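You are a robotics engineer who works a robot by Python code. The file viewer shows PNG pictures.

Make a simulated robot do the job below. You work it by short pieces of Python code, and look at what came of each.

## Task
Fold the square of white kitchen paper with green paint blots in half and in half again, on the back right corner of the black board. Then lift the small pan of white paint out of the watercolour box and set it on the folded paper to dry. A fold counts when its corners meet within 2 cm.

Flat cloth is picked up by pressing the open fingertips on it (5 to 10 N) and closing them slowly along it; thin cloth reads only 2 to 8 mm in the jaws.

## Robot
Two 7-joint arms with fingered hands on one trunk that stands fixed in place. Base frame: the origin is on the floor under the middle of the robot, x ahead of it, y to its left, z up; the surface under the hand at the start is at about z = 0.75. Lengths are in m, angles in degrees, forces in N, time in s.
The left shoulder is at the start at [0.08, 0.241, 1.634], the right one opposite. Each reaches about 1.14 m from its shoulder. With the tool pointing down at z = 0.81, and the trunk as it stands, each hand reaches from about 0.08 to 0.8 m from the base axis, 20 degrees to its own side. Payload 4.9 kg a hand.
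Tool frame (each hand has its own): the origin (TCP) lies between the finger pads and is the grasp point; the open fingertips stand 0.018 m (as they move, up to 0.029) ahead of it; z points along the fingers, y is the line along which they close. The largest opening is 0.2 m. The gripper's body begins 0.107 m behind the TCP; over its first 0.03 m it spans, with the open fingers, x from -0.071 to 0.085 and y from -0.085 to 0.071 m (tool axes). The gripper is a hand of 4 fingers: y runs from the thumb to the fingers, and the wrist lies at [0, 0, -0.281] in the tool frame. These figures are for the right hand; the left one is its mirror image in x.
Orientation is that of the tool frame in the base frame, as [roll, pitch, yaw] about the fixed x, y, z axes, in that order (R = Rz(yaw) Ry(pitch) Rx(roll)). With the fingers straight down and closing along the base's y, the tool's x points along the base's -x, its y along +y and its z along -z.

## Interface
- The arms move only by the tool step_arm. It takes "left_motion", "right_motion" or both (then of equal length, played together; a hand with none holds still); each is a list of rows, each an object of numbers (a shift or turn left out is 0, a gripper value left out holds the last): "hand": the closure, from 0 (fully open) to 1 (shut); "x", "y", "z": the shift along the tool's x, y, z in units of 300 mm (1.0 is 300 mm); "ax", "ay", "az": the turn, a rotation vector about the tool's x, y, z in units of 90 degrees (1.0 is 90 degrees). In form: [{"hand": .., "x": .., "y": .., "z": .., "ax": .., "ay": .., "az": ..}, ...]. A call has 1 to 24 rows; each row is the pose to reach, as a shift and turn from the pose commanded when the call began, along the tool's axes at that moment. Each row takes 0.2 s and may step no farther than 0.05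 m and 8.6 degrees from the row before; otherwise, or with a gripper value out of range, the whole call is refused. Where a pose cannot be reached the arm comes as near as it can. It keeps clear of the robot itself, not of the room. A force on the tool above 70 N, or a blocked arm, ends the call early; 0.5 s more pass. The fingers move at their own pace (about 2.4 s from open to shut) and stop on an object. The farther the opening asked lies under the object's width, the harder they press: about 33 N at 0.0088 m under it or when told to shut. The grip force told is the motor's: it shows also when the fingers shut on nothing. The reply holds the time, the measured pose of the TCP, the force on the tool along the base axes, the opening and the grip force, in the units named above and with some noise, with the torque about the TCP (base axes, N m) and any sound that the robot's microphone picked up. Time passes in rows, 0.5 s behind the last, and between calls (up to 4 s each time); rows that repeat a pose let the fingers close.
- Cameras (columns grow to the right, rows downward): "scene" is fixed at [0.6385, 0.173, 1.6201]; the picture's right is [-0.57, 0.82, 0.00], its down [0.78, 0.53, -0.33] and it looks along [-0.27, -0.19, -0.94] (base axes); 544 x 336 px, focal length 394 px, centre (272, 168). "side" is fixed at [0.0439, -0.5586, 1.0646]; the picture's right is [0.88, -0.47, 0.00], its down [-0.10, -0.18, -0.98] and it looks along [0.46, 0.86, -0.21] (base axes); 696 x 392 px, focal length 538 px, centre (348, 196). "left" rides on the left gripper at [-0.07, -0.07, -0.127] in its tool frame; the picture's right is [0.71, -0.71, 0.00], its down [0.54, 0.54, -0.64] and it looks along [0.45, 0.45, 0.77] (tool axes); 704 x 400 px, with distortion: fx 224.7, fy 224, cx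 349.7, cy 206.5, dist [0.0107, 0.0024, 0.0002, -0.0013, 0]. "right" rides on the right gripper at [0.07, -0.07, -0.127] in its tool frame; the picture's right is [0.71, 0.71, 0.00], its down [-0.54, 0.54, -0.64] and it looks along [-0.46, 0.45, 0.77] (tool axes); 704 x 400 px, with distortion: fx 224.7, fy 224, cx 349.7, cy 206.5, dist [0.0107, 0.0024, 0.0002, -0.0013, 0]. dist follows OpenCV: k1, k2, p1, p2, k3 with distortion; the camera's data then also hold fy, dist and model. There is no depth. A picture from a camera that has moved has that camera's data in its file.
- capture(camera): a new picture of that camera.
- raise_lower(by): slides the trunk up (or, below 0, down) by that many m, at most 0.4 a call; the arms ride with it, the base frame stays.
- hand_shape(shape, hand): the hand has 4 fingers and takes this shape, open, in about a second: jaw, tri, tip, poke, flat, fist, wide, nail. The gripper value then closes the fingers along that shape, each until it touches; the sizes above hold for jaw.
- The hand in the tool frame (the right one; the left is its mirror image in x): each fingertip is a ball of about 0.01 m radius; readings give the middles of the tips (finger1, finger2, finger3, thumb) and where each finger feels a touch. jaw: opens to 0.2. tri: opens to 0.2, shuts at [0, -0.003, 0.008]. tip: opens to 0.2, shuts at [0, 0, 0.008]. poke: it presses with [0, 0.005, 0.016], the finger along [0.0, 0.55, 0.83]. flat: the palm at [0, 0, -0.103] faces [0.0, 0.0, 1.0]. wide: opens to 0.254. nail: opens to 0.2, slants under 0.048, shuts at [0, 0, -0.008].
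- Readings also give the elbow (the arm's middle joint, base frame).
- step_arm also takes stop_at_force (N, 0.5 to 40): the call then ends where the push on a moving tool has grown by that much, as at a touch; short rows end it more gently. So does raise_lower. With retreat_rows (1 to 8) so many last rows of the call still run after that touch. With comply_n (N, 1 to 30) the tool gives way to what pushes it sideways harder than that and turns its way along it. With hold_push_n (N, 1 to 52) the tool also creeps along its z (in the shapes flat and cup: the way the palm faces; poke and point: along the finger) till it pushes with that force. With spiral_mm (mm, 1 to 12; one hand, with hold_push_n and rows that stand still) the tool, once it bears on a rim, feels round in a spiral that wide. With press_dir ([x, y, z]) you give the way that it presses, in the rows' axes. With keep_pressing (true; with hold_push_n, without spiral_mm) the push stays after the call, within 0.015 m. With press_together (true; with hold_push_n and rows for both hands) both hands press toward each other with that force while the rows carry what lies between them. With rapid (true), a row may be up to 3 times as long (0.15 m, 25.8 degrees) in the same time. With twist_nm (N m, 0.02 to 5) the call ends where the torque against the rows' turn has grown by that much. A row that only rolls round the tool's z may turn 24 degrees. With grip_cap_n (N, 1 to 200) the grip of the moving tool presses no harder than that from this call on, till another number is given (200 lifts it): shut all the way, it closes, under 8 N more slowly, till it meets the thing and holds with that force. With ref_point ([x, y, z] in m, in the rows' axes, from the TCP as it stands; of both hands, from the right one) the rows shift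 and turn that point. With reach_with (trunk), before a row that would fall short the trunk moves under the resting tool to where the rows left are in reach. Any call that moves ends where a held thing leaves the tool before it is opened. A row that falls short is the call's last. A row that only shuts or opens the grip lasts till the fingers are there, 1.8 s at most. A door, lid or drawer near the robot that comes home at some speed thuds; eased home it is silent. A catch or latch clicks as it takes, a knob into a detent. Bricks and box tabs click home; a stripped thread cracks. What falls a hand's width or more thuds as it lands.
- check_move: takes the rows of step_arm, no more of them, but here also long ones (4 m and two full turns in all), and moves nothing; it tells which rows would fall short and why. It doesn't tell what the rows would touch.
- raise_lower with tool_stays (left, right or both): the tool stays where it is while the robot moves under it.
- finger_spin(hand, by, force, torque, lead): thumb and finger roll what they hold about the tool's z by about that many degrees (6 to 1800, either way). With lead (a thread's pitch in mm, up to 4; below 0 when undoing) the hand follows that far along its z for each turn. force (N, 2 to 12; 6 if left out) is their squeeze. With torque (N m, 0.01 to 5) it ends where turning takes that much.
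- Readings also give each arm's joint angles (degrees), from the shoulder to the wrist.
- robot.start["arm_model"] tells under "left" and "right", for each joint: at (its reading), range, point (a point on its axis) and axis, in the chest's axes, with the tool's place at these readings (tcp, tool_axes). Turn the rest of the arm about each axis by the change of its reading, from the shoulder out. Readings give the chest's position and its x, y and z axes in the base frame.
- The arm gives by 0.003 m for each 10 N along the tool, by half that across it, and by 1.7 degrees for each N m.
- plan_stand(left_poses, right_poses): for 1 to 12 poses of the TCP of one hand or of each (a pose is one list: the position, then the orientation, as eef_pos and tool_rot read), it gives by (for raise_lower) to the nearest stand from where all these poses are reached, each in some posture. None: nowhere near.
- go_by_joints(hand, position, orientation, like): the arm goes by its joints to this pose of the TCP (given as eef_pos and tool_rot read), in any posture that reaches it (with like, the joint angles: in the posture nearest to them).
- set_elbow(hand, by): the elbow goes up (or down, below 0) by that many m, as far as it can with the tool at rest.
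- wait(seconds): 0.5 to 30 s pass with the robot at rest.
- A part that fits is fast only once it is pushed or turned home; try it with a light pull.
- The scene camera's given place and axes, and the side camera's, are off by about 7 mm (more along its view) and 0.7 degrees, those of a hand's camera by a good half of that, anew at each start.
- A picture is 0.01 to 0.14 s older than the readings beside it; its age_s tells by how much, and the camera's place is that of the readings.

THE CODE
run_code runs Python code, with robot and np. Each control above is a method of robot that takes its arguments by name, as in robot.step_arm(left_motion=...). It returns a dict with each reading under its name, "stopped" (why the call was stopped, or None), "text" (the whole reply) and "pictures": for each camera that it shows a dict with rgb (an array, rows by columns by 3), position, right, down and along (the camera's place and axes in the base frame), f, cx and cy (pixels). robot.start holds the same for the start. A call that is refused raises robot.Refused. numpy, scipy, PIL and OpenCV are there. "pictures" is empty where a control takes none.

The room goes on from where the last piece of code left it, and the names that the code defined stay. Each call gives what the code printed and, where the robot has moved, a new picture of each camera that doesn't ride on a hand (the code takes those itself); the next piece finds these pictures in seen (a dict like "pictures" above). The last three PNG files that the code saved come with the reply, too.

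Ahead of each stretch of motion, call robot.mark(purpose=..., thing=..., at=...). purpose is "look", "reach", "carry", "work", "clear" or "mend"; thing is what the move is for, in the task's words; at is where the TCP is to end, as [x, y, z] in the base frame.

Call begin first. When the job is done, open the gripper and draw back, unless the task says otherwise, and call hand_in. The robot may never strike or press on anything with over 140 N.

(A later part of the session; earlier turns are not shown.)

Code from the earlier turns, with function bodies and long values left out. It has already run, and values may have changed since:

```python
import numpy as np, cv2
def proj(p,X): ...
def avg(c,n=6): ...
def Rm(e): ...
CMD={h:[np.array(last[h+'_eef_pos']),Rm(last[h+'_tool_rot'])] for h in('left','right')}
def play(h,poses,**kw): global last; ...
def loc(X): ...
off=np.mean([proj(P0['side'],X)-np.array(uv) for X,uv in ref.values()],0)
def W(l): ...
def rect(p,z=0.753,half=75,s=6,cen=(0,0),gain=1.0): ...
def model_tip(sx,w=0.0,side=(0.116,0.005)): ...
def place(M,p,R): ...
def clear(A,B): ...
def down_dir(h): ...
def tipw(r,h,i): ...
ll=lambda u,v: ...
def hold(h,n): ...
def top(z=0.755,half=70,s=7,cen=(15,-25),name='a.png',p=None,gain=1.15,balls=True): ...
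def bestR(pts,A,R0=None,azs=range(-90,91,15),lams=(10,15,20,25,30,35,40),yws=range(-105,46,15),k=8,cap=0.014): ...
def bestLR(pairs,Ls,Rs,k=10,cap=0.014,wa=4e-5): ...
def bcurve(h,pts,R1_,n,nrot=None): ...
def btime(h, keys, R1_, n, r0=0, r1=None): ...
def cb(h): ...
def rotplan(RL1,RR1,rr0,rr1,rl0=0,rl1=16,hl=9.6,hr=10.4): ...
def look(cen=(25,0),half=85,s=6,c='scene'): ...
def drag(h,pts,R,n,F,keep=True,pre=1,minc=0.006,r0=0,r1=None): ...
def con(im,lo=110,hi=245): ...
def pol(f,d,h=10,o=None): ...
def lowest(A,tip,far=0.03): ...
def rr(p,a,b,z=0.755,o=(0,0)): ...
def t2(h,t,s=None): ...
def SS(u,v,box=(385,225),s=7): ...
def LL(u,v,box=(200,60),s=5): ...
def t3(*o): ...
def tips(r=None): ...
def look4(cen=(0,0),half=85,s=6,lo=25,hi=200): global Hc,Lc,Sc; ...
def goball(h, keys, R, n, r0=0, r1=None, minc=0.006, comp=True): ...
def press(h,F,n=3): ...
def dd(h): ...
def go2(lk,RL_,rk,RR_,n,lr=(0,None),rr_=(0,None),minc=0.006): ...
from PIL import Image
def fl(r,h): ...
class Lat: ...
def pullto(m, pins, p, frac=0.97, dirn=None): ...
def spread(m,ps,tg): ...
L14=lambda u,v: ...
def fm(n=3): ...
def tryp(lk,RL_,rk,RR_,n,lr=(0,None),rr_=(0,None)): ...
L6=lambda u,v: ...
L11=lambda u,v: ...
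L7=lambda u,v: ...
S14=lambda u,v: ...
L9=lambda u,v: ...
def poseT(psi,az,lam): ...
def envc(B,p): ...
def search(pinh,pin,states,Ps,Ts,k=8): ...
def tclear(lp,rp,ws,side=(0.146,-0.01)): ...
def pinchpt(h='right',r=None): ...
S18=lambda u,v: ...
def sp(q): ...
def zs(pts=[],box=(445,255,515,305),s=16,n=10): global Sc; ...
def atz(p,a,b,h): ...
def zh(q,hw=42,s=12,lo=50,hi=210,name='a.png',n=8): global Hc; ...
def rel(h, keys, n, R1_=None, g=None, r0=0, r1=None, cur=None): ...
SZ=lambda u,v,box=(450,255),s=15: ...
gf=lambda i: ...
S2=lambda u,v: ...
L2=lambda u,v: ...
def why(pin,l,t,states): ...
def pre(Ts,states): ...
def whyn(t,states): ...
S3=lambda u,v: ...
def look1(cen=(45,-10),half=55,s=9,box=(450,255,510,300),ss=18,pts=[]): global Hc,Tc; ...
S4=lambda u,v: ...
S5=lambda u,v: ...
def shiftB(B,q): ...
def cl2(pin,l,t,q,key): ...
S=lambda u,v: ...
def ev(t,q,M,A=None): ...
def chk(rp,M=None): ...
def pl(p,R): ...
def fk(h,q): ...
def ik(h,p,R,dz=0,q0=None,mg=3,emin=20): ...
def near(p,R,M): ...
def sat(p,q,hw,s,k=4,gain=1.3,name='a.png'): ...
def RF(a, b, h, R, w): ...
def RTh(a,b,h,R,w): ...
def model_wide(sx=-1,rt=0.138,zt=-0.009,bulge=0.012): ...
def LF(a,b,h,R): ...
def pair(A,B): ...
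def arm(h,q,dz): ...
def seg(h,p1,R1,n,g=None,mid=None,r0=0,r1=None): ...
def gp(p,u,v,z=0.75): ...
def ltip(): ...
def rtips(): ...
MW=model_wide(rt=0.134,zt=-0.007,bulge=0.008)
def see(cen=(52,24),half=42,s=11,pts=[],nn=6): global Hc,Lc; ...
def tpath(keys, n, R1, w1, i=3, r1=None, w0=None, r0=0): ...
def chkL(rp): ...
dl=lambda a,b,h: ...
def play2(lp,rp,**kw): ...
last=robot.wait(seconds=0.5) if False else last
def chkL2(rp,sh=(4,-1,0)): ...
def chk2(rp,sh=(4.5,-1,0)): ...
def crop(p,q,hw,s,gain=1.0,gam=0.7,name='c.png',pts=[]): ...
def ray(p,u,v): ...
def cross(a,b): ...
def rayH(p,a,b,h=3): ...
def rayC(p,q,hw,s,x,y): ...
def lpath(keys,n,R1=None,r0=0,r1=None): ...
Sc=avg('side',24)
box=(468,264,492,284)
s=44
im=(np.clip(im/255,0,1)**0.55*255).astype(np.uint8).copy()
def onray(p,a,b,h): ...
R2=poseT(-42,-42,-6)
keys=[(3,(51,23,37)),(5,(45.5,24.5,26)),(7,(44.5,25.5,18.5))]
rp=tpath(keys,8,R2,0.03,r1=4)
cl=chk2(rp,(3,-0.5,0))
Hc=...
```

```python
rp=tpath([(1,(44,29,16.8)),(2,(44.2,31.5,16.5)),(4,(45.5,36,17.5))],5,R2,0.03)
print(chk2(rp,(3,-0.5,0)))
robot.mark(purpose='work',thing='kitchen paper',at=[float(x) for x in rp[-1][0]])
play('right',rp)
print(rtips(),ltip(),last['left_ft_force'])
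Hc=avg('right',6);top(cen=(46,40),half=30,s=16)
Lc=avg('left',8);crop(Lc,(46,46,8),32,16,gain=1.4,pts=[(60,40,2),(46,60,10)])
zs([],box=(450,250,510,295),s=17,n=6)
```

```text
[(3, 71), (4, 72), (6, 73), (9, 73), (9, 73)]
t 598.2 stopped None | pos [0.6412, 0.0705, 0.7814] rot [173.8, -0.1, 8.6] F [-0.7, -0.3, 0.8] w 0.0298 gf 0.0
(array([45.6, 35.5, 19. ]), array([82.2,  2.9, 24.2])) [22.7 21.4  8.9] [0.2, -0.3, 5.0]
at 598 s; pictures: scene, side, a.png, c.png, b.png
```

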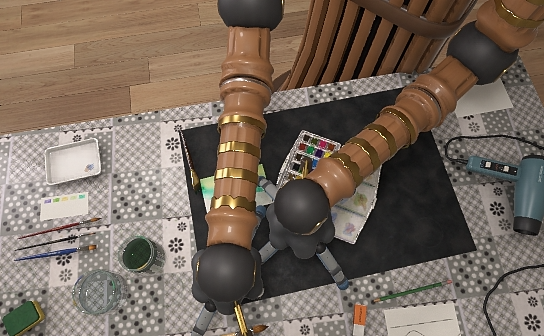

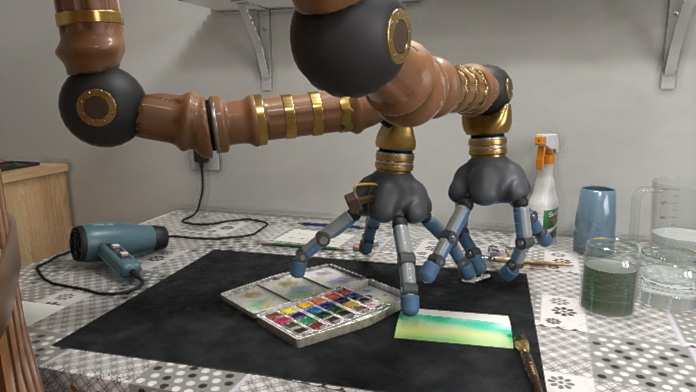

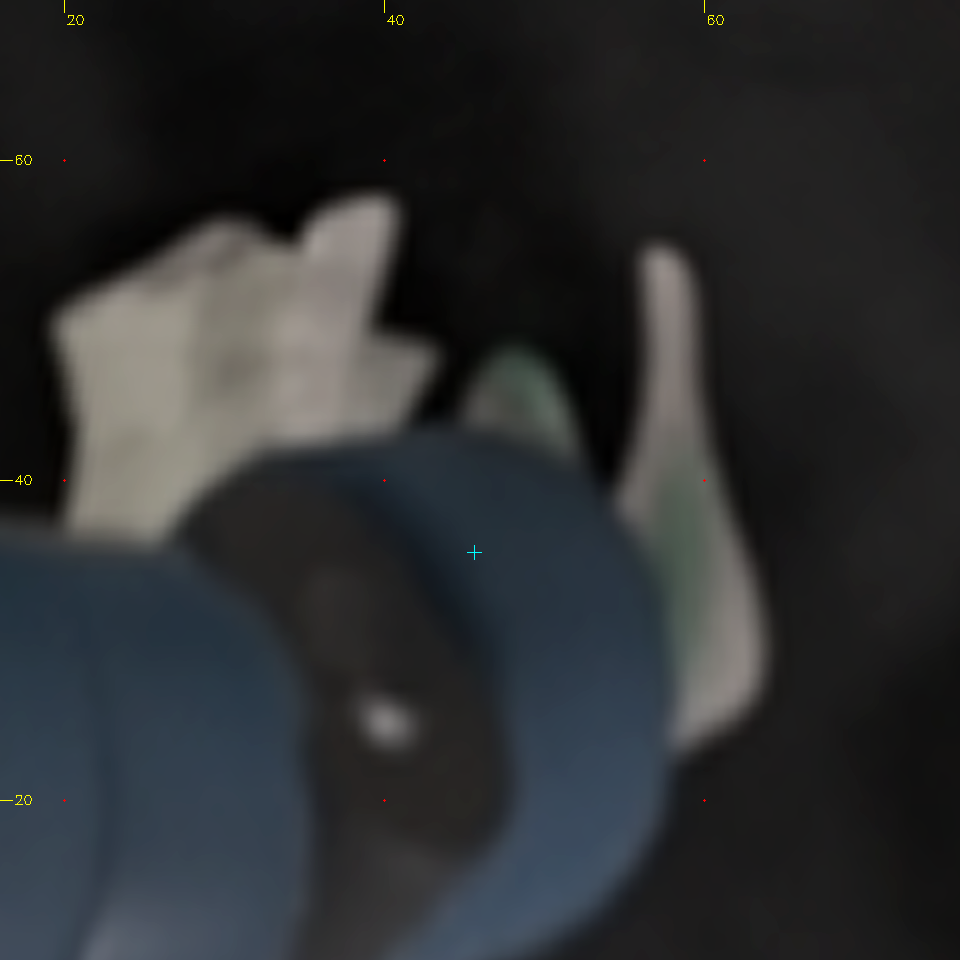

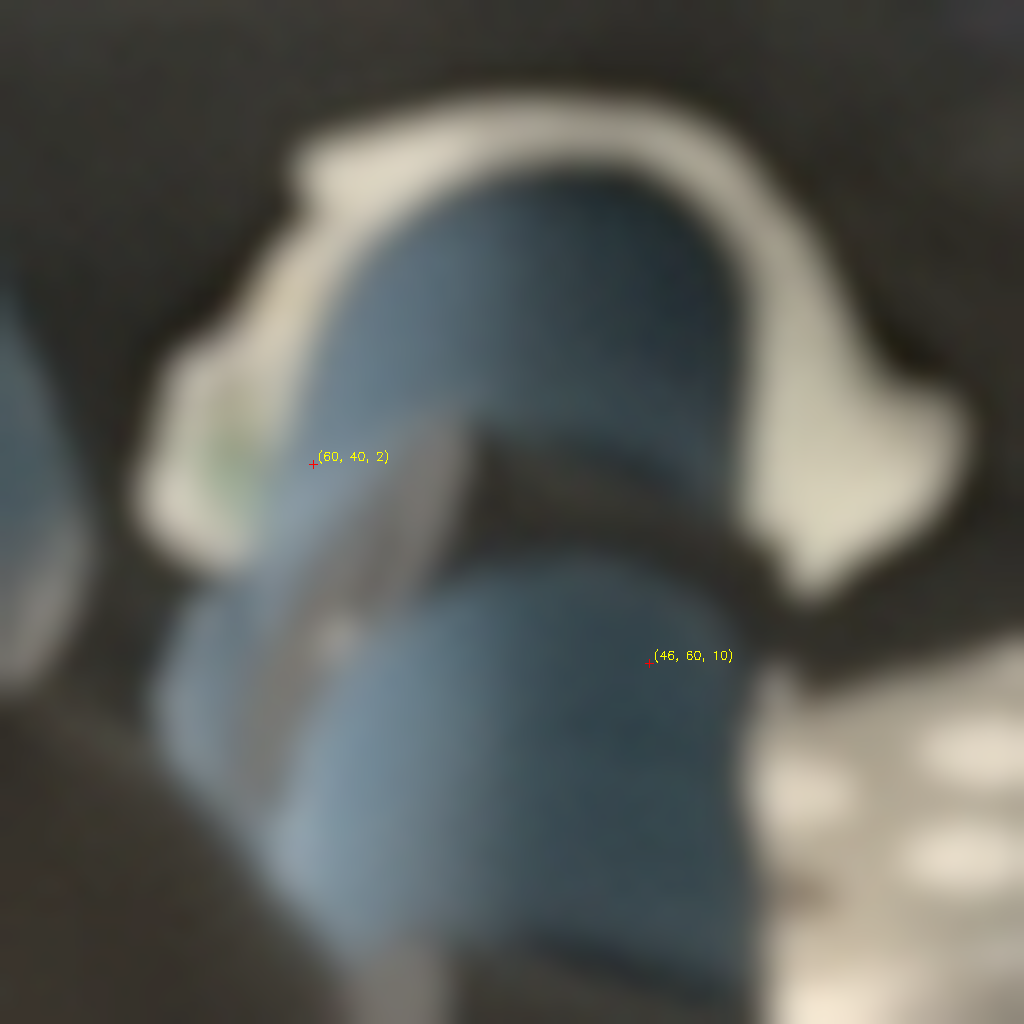

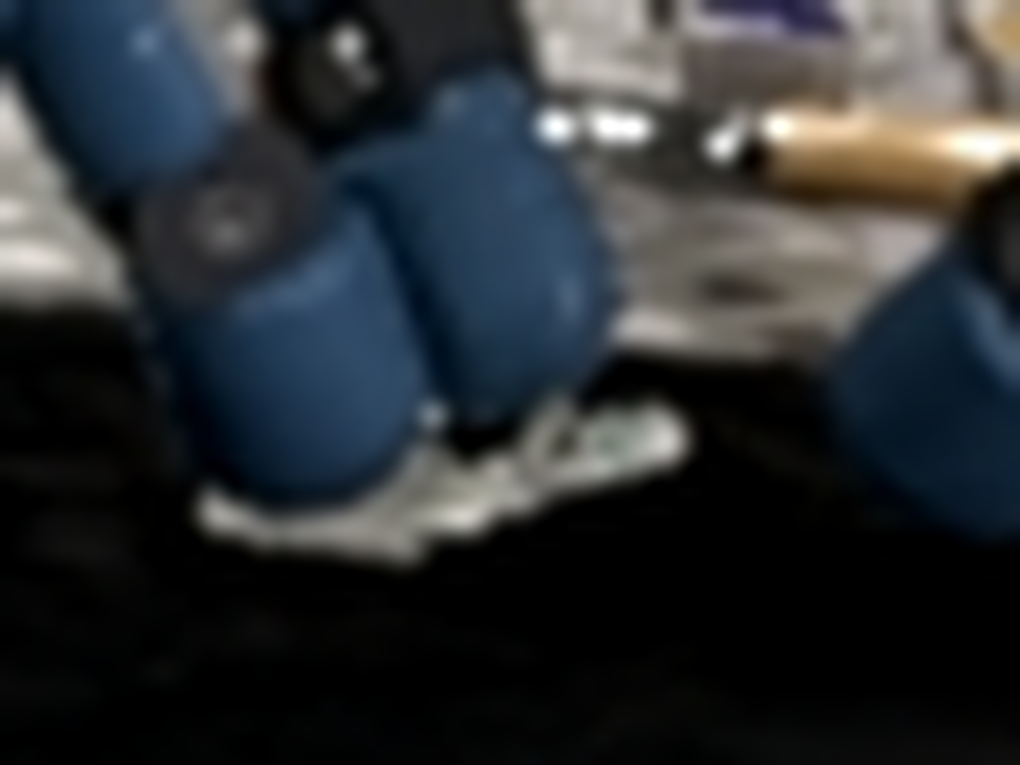

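```python
for t in [(45,31,19),(45,31,16),(45,32,13.5),(45,33,13),(44,34,13),(43,35,13),(46,31,13)]:
    print(t,chk2(tpath([(2,t)],2,R2,0.03)[-1:],(3,-0.5,0)))
Sc=avg('side',16)
box=(464,260,494,286);s=34
im=cv2.resize(Sc['rgb'][box[1]:box[3],box[0]:box[2]].astype(np.float32),None,fx=s,fy=s,interpolation=cv2.INTER_CUBIC)
im=(np.clip(im/255,0,1)**0.55*255).astype(np.uint8).copy()
for (a,b),col in [((45,35.5),(255,0,0)),((51,36),(0,128,255))]:
    for h in (0,4,8,12,16,20):
        u,v=np.array(proj(Sc,W((a,b,h))))-off;c=(int((u-box[0]+0.5)*s),int((v-box[1]+0.5)*s))
        cv2.drawMarker(im,c,col,cv2.MARKER_CROSS,8,1);cv2.putText(im,str(h),(c[0]+4,c[1]-4),0,0.4,col,1)
Image.fromarray(im).save('b.png')
```

```text
(45, 31, 19) [(4, 71)]
(45, 31, 16) [(3, 71)]
(45, 32, 13.5) [(4, 72)]
(45, 33, 13) [(5, 72)]
(44, 34, 13) [(5, 74)]
(43, 35, 13) [(4, 75)]
(46, 31, 13) [(4, 71)]
at 598 s; pictures: b.png
```

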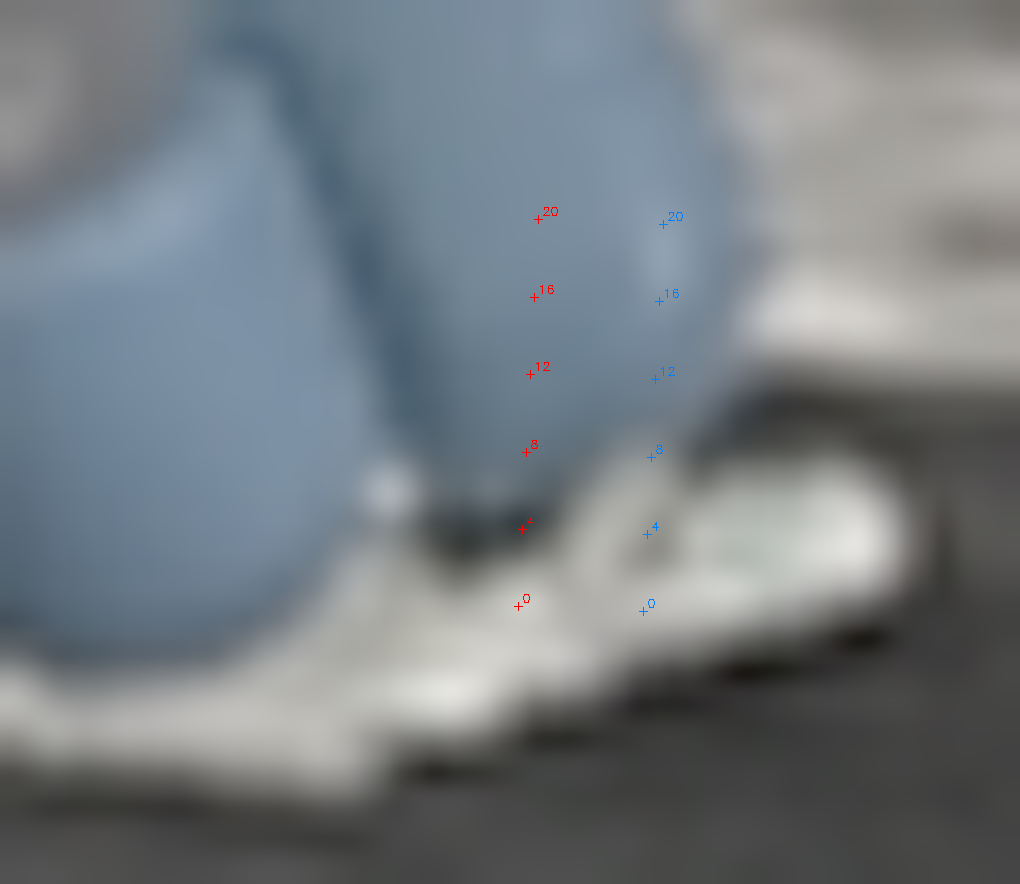

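```python
rp=tpath([(2,(45,28.5,19)),(4,(45,28.5,12.8)),(8,(45,37,12.5))],9,R2,0.03)
cl=chk2(rp,(3,-0.5,0));print(cl)
robot.mark(purpose='work',thing='kitchen paper',at=[float(x) for x in rp[-1][0]])
play('right',rp[:4])
print(rtips(),ltip(),last['left_ft_force'])
Hc=avg('right',6);top(cen=(46,40),half=30,s=16)
zs([],box=(450,250,510,295),s=17,n=6)
```

```text
[(4, 71), (2, 70), (2, 70), (2, 70), (2, 71), (3, 71), (5, 73), (7, 74), (7, 74)]
t 599.3 stopped None | pos [0.6359, 0.0641, 0.7752] rot [173.8, 0.0, 8.6] F [-0.6, 1.0, -0.2] w 0.0298 gf 0.0
(array([45.6, 27.1, 12.8]), array([82.1, -5.4, 18. ])) [22.7 21.4  9.2] [0.0, -0.9, 5.2]
at 599 s; pictures: scene, side, a.png, b.png
```

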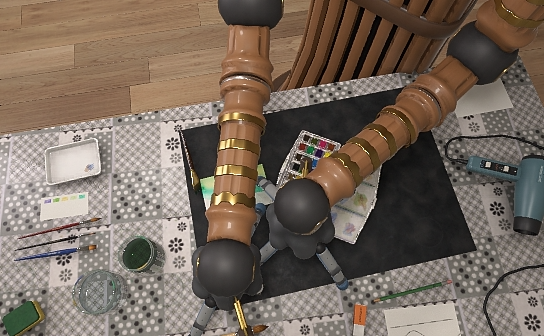

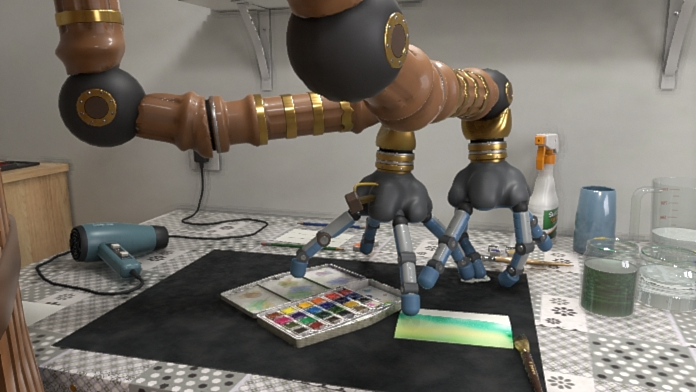

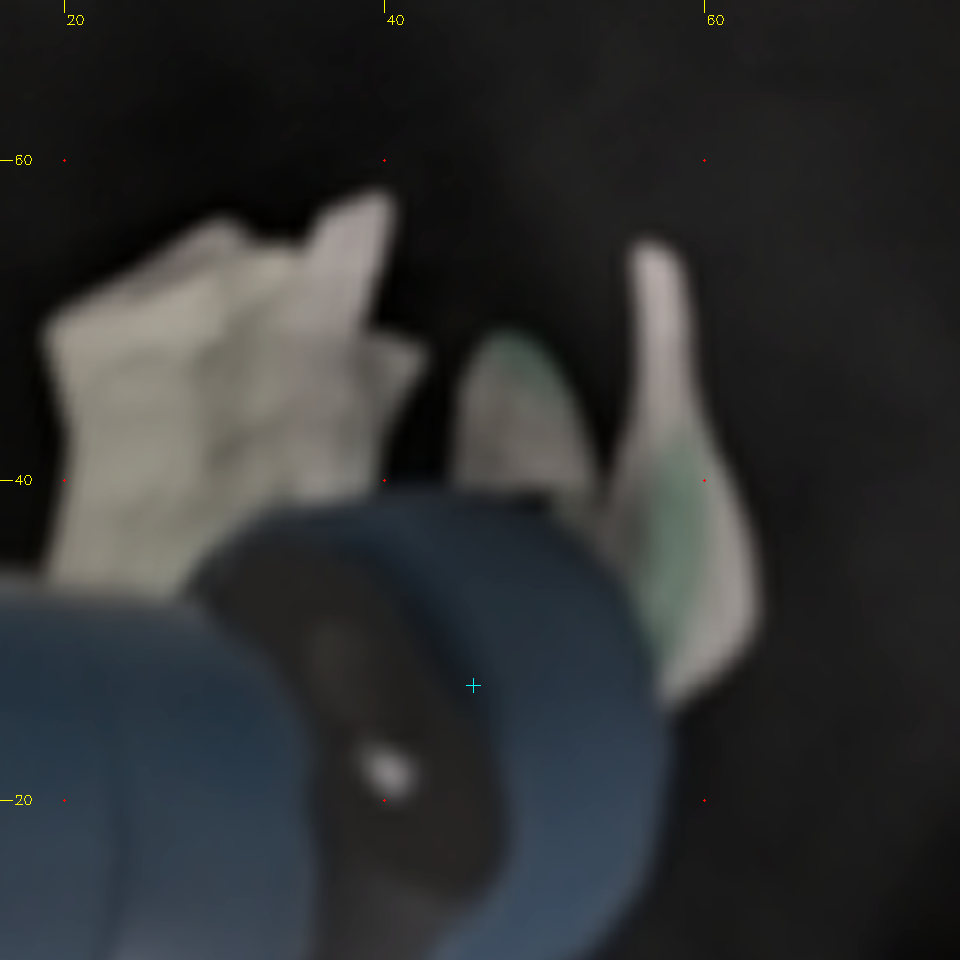

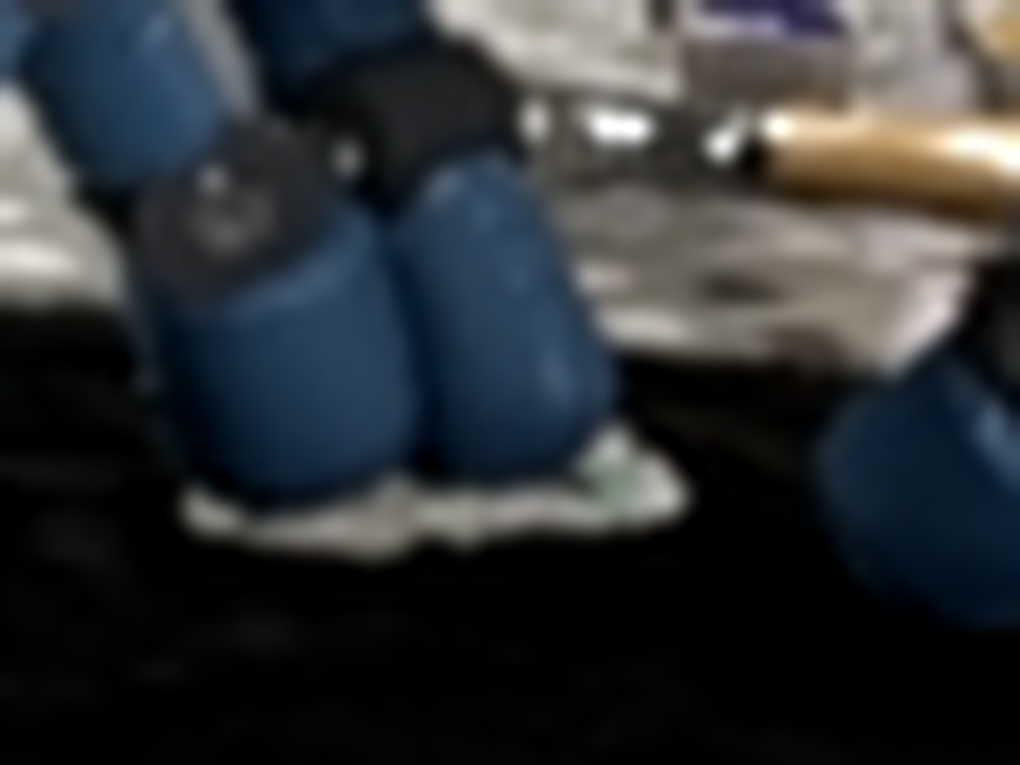

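```python
rp=tpath([(4,(45,36.5,12.4))],5,R2,0.03)
play('right',rp)
print(rtips(),ltip(),last['left_ft_force'])
Hc=avg('right',6);top(cen=(46,40),half=30,s=16)
zs([],box=(450,250,510,295),s=17,n=6)
```

```text
t 600.8 stopped None | pos [0.6433, 0.0728, 0.7736] rot [173.8, -0.1, 8.6] F [-0.6, 0.2, -0.5] w 0.0299 gf 0.0
(array([45.8, 38.6, 11.2]), array([82.3,  6. , 16.4])) [21.5 21.2  8.3] [-0.9, 0.9, 5.8]
at 601 s; pictures: scene, side, a.png, b.png
```

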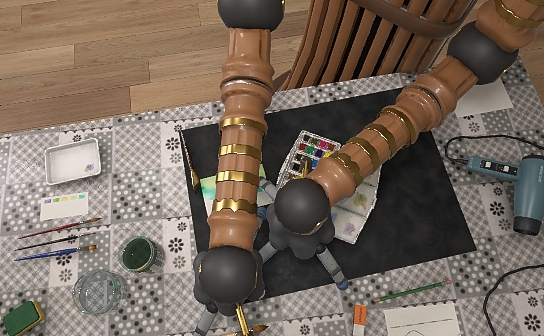

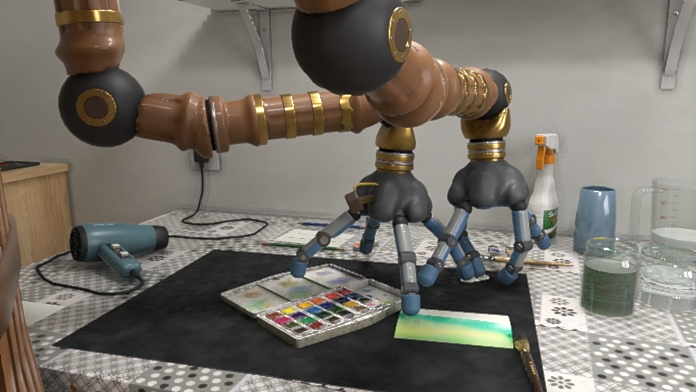

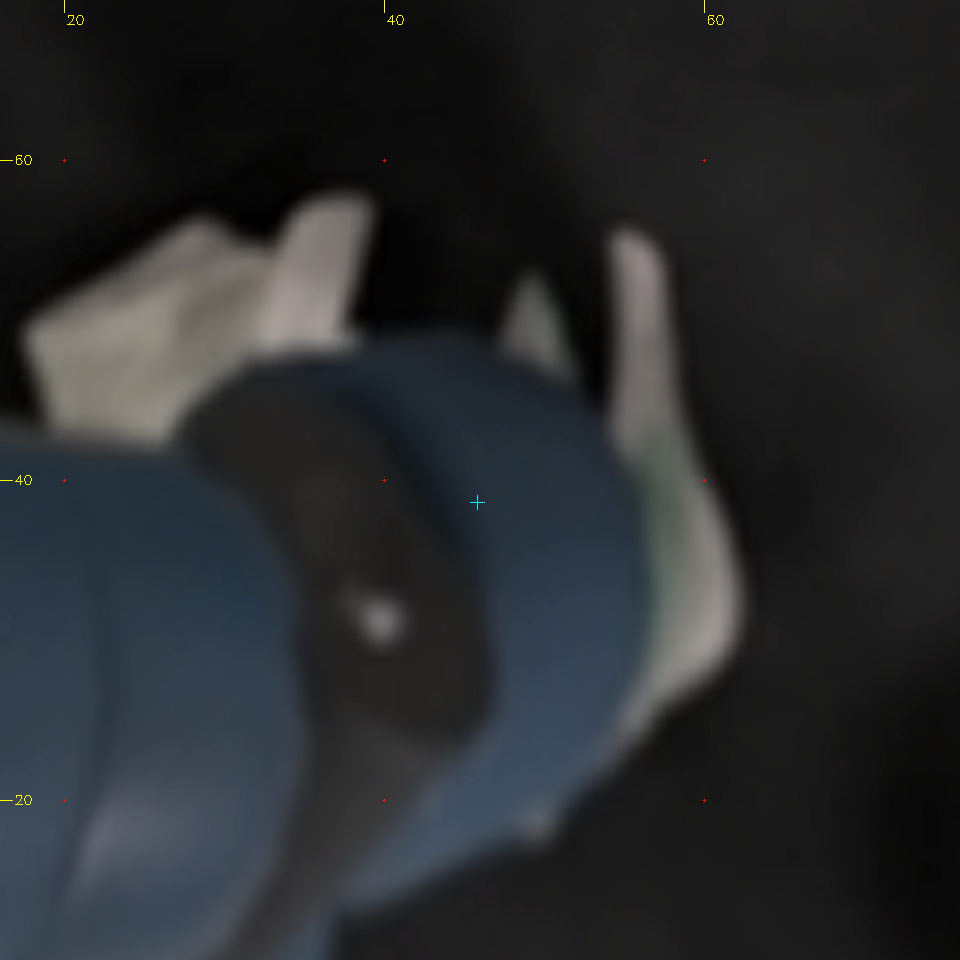

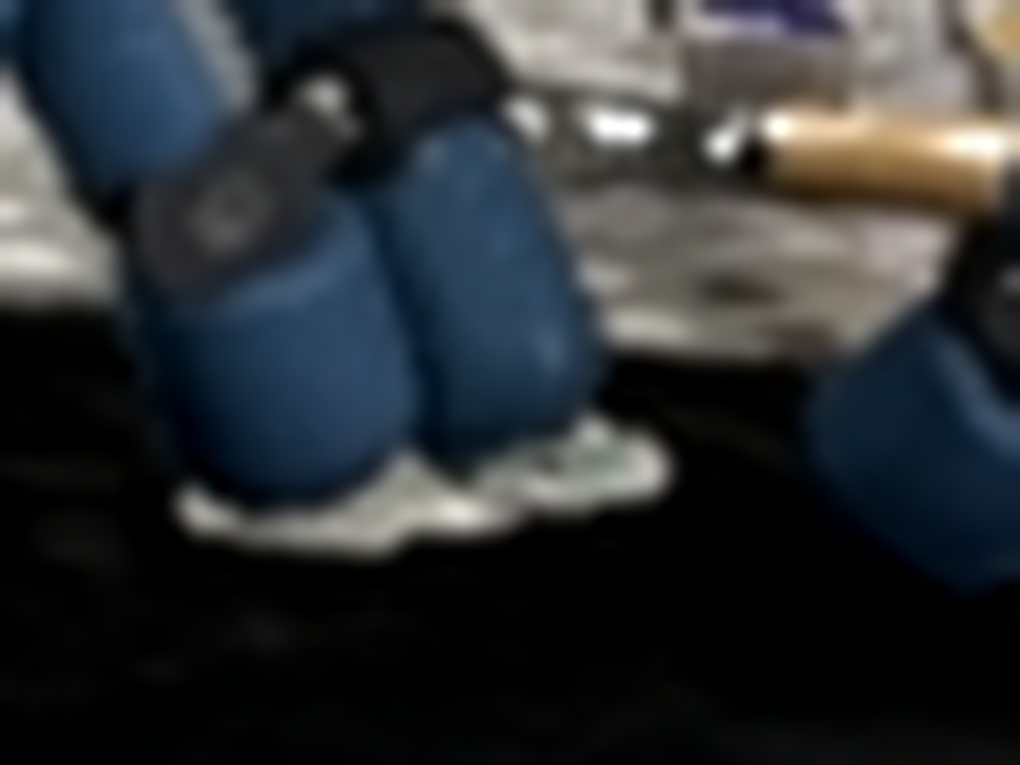

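```python
p0,R0=CMD['right']
rp=[(p0+dl(1.0*t,7*t,-0.5*min(1,2*t)),R0,None) for t in (0.25,0.5,0.75,1,1)]
play('right',rp)
print(rtips(),ltip(),last['left_ft_force'])
Hc=avg('right',6);top(cen=(46,44),half=30,s=16)
zs([],box=(450,250,510,295),s=17,n=6)
```

```text
t 602.0 stopped None | pos [0.647, 0.0774, 0.7731] rot [173.8, 0.0, 8.6] F [-0.1, 0.3, -0.2] w 0.0299 gf 0.0
(array([45.7, 44.5, 10.7]), array([82.3, 11.9, 15.9])) [21.6 20.8  8.2] [0.8, -0.3, 5.5]
at 602 s; pictures: scene, side, a.png, b.png
```

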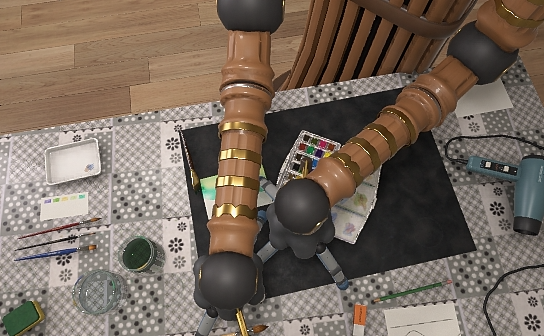

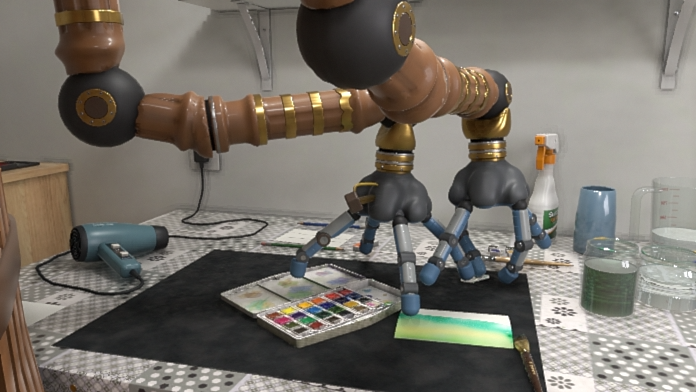

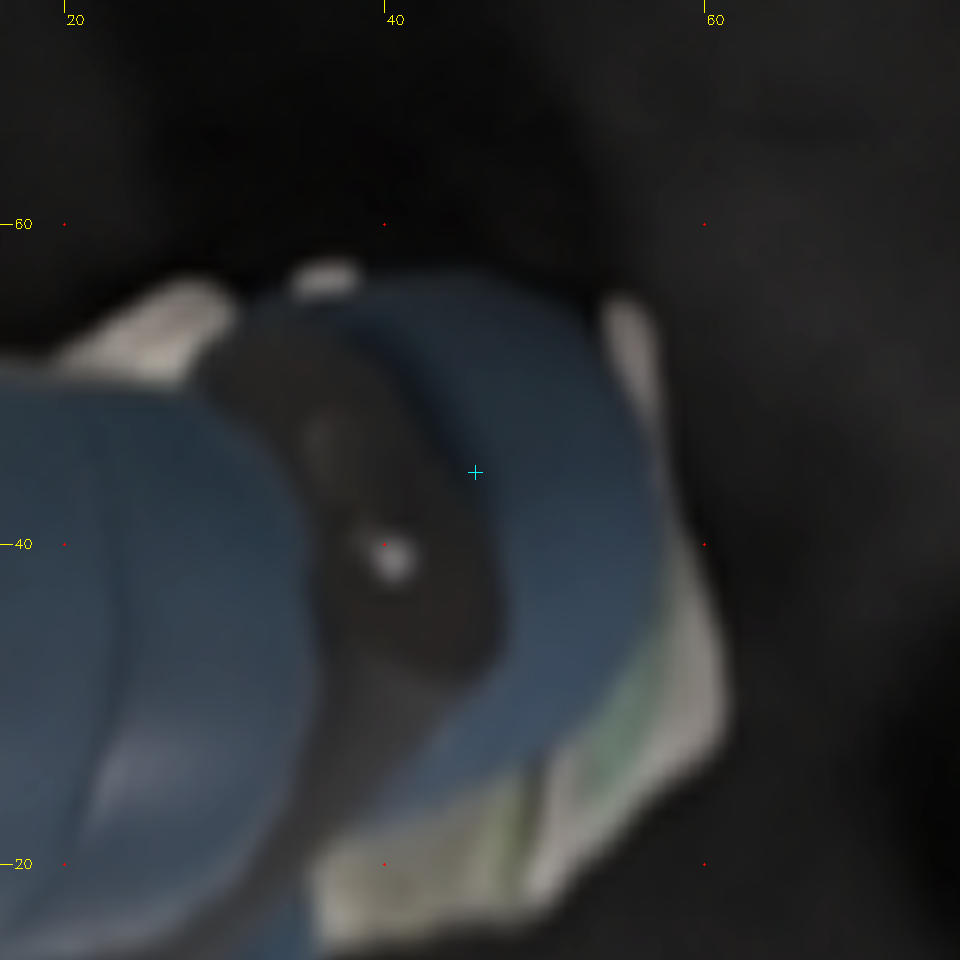

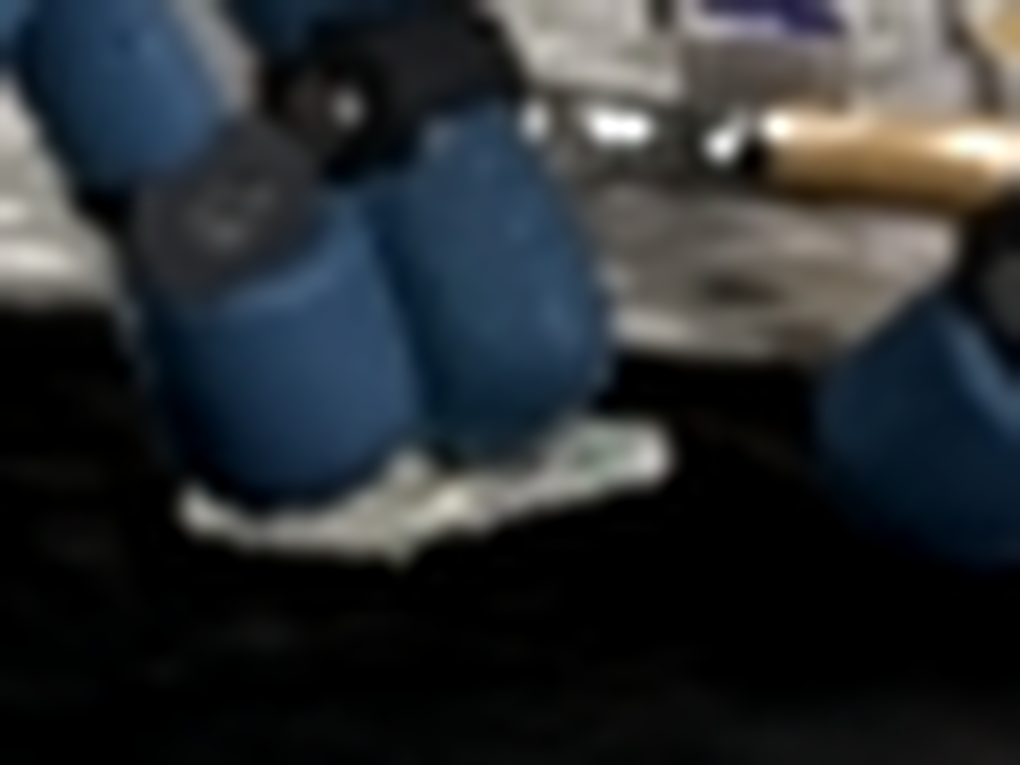

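```python
play('right',hold('right',4),hold_push_n=7,press_dir=down_dir('right'))
print(rtips())
p0,R0=CMD['right']
rp=[(p0+dl(2*t,7.5*t,0),R0,None) for t in (0.25,0.5,0.75,1,1,1)]
play('right',rp,hold_push_n=7,press_dir=down_dir('right'))
print(rtips(),ltip(),last['left_ft_force'])
c=rtips()[0]
rp=tpath([(1,(c[0],c[1],17)),(2,(c[0]+1,c[1]-1,28)),(5,(62,30,42))],5,R2,0.03)
print(chk2(rp,(3,-0.5,0)))
play('right',rp)
Hc=avg('right',6);top(cen=(44,40),half=30,s=16)
zs([],box=(450,250,510,295),s=17,n=6)
```

```text
t 603.3 stopped None | pos [0.6473, 0.079, 0.7724] rot [174.1, 0.1, 8.8] F [-2.5, 0.9, 8.2] w 0.0294 gf 0.1
(array([47.1, 44.7, 11.2]), array([81.5, 13.4, 15.1]))
t 605.0 stopped None | pos [0.6532, 0.0822, 0.774] rot [174.0, 0.0, 8.8] F [-1.5, -2.0, 7.9] w 0.0288 gf 0.0
(array([48.7, 51.2, 11. ]), array([84.1, 19.6, 16.7])) [23.  21.6  8.3] [-0.3, 0.6, 5.8]
[(12, 80), (17, 79), (20, 76), (21, 70), (22, 62)]
t 606.7 stopped None | pos [0.65, 0.0567, 0.8021] rot [173.9, 0.0, 8.7] F [-0.1, -1.0, 0.4] w 0.0304 gf 0.1
at 607 s; pictures: scene, side, a.png, b.png
```

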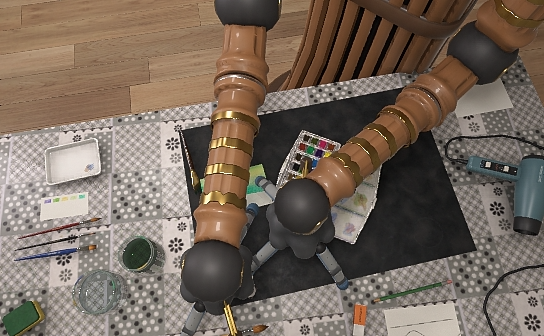

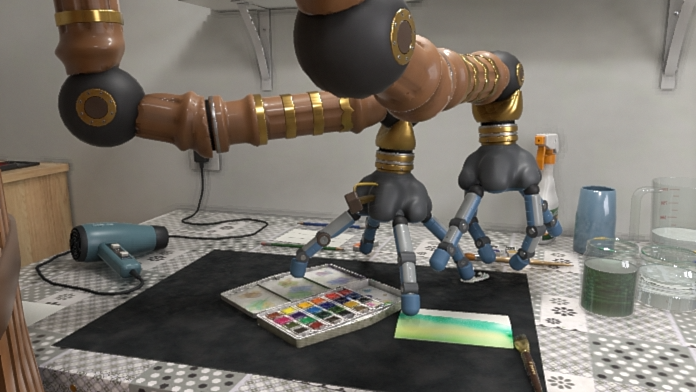

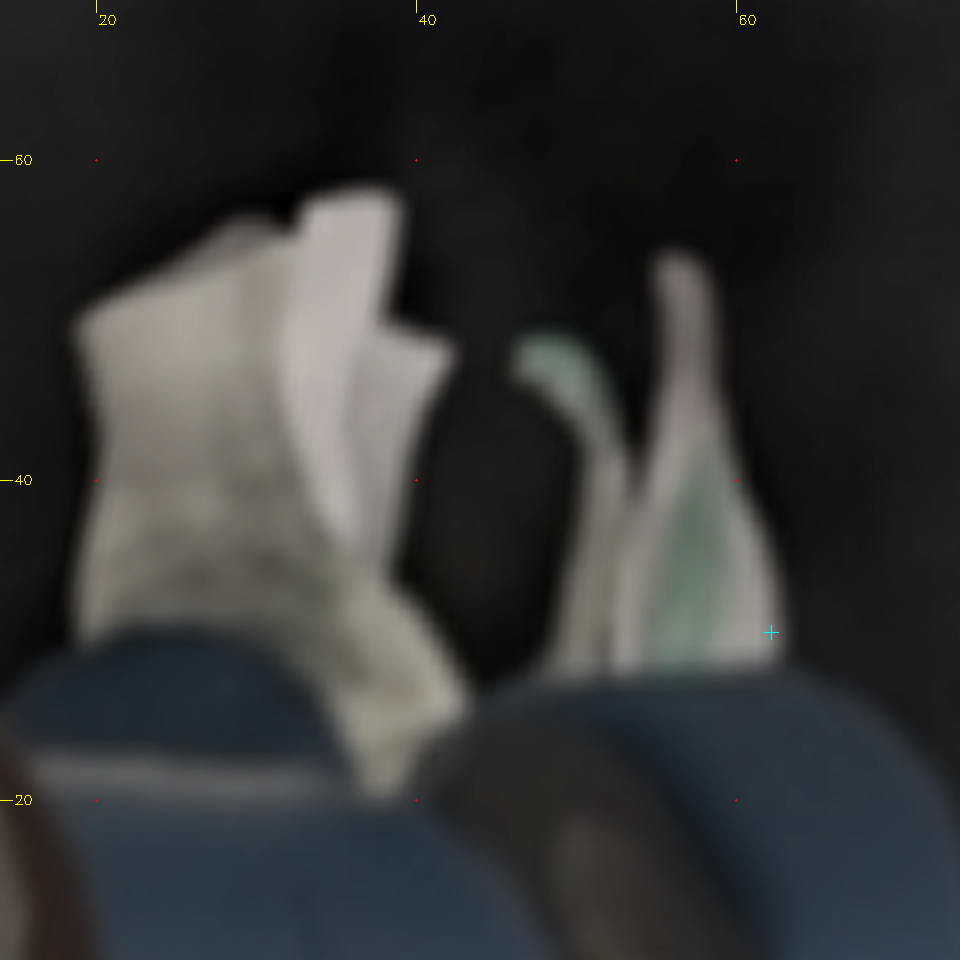

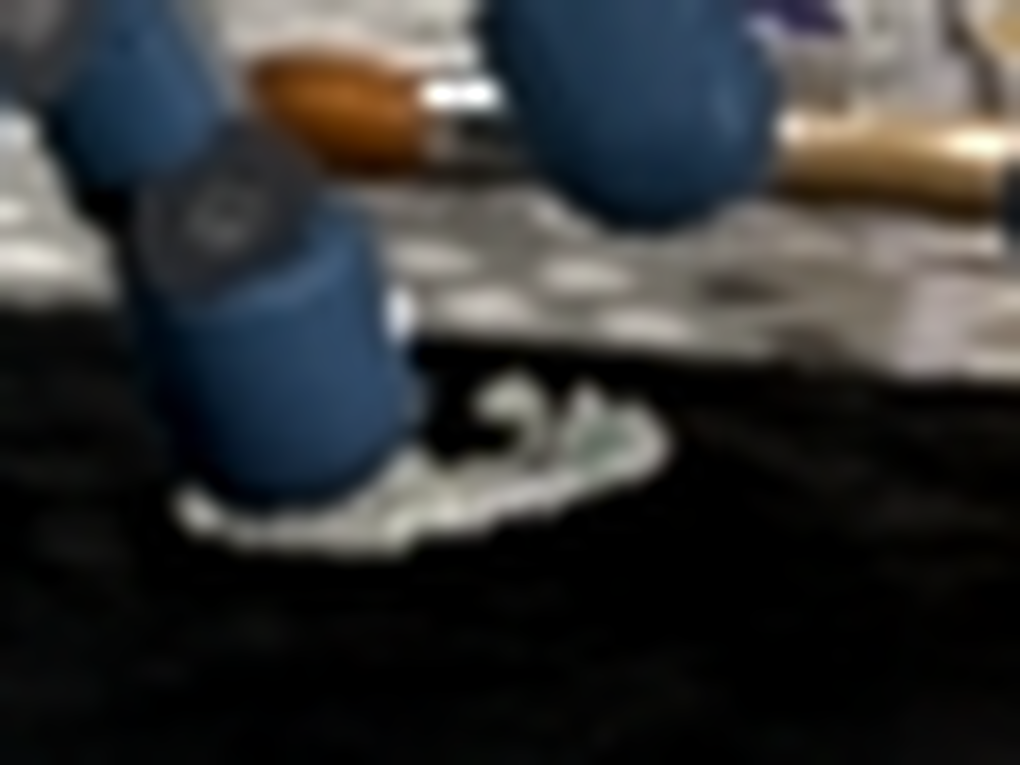

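```python
H_d=Hc
def sidez(rays,box=(464,260,494,286),s=34,n=20,gam=0.55,hs=(0,4,8,12,16),name='b.png'):
    global Sc
    Sc=avg('side',n)
    im=cv2.resize(Sc['rgb'][box[1]:box[3],box[0]:box[2]].astype(np.float32),None,fx=s,fy=s,interpolation=cv2.INTER_CUBIC)
    im=(np.clip(im/255,0,1)**gam*255).astype(np.uint8).copy()
    for (a,b),col in zip(rays,[(255,0,0),(0,255,0),(0,128,255),(255,0,255),(255,255,0),(0,255,255)]):
        for h in hs:
            u,v=np.array(proj(Sc,W(onray(Hc,a,b,h))))-off;c=(int((u-box[0]+0.5)*s),int((v-box[1]+0.5)*s))
            cv2.drawMarker(im,c,col,cv2.MARKER_CROSS,8,1);cv2.putText(im,str(h),(c[0]+4,c[1]-4),0,0.4,col,1)
    Image.fromarray(im).save(name)
sidez([(46.3,47.5),(50,48.5),(56.5,54),(38,58),(42,48)])
Hc=avg('right',20);im=rect(Hc,0.755,14,32,(49,46),1.0).astype(np.float32)
Image.fromarray((np.clip(im/255*1.3,0,1)**0.6*255).astype(np.uint8)).save('a.png');print(np.round(loc(np.array(Hc['position']))))
```

```text
[ 67. 122. 168.]
at 607 s; pictures: b.png, a.png
```

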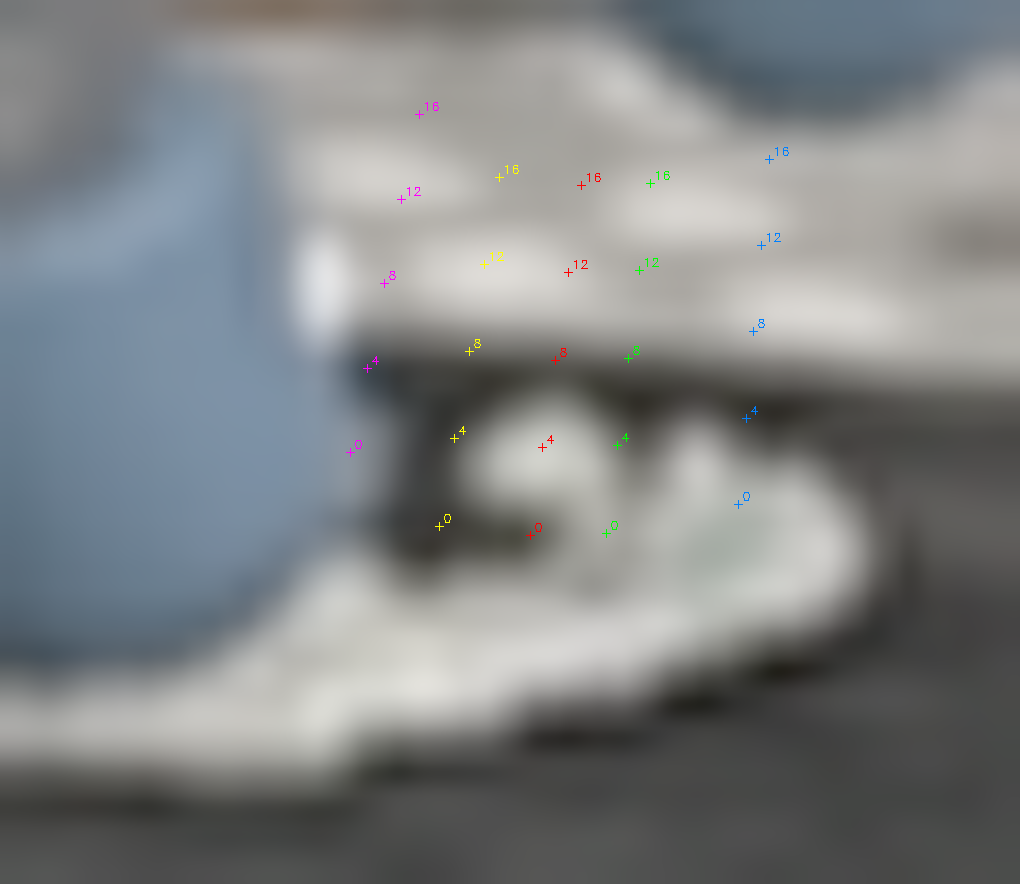

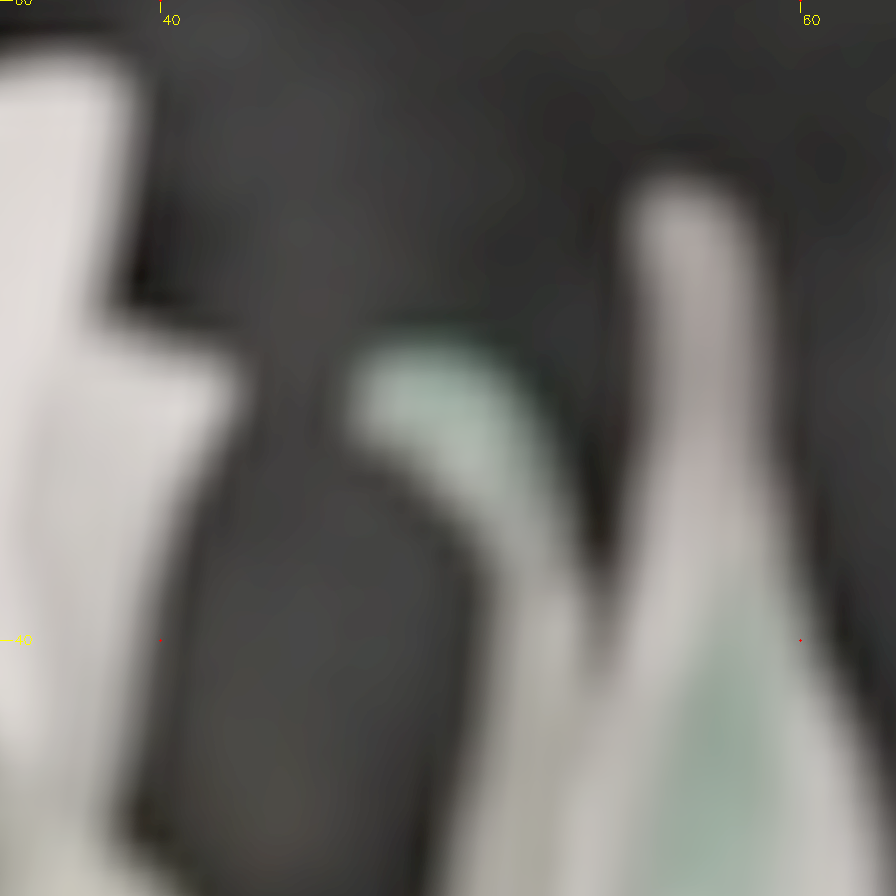

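```python
p0,R0=CMD['left'];ct=loc(p0+R0@np.array([0,0.137,-0.009]));print(ct)
rp=lpath([(2,(21.5,21.3,10)),(3,(22,21.3,17)),(5,(20,28,30)),(7,(17,44,33))],8)
print([round(clear(place(MW,q[0]+dl(3,0,0),q[1]),place(model_tip(1,0.03,(0.146,-0.012)),np.array(last['right_eef_pos']),Rm(last['right_tool_rot'])))*1000) for q in rp])
robot.mark(purpose='work',thing='kitchen paper',at=[float(x) for x in rp[-1][0]])
play('left',rp)
print(ltip(),last['left_ft_force'],[np.round(loc(tipw(last,'left',i))) for i in range(4)])
Hc=avg('right',10);top(cen=(44,40),half=30,s=16)
Lc=avg('left',16);crop(Lc,(46,42,6),24,21,gain=1.2,pts=[(50,39,3),(47,48,3),(56,54,3)])
sidez([(46.3,47.5),(56.5,54)],n=12)
```

```text
[19. 21.  3.]
[21, 19, 16, 13, 11, 9, 8, 8]
t 608.5 stopped None | pos [0.4887, 0.1599, 0.7904] rot [-174.1, 0.0, 72.5] F [0.2, 0.5, 0.8] w 0.2535 gf 0.1
[17.3 43.4 33.1] [0.2, 0.5, 0.8] [array([ -59., -136.,   47.]), array([17., 43., 33.]), array([-161.,  119.,   47.]), array([-236.,  -59.,   64.])]
at 608 s; pictures: scene, side, a.png, c.png, b.png
```

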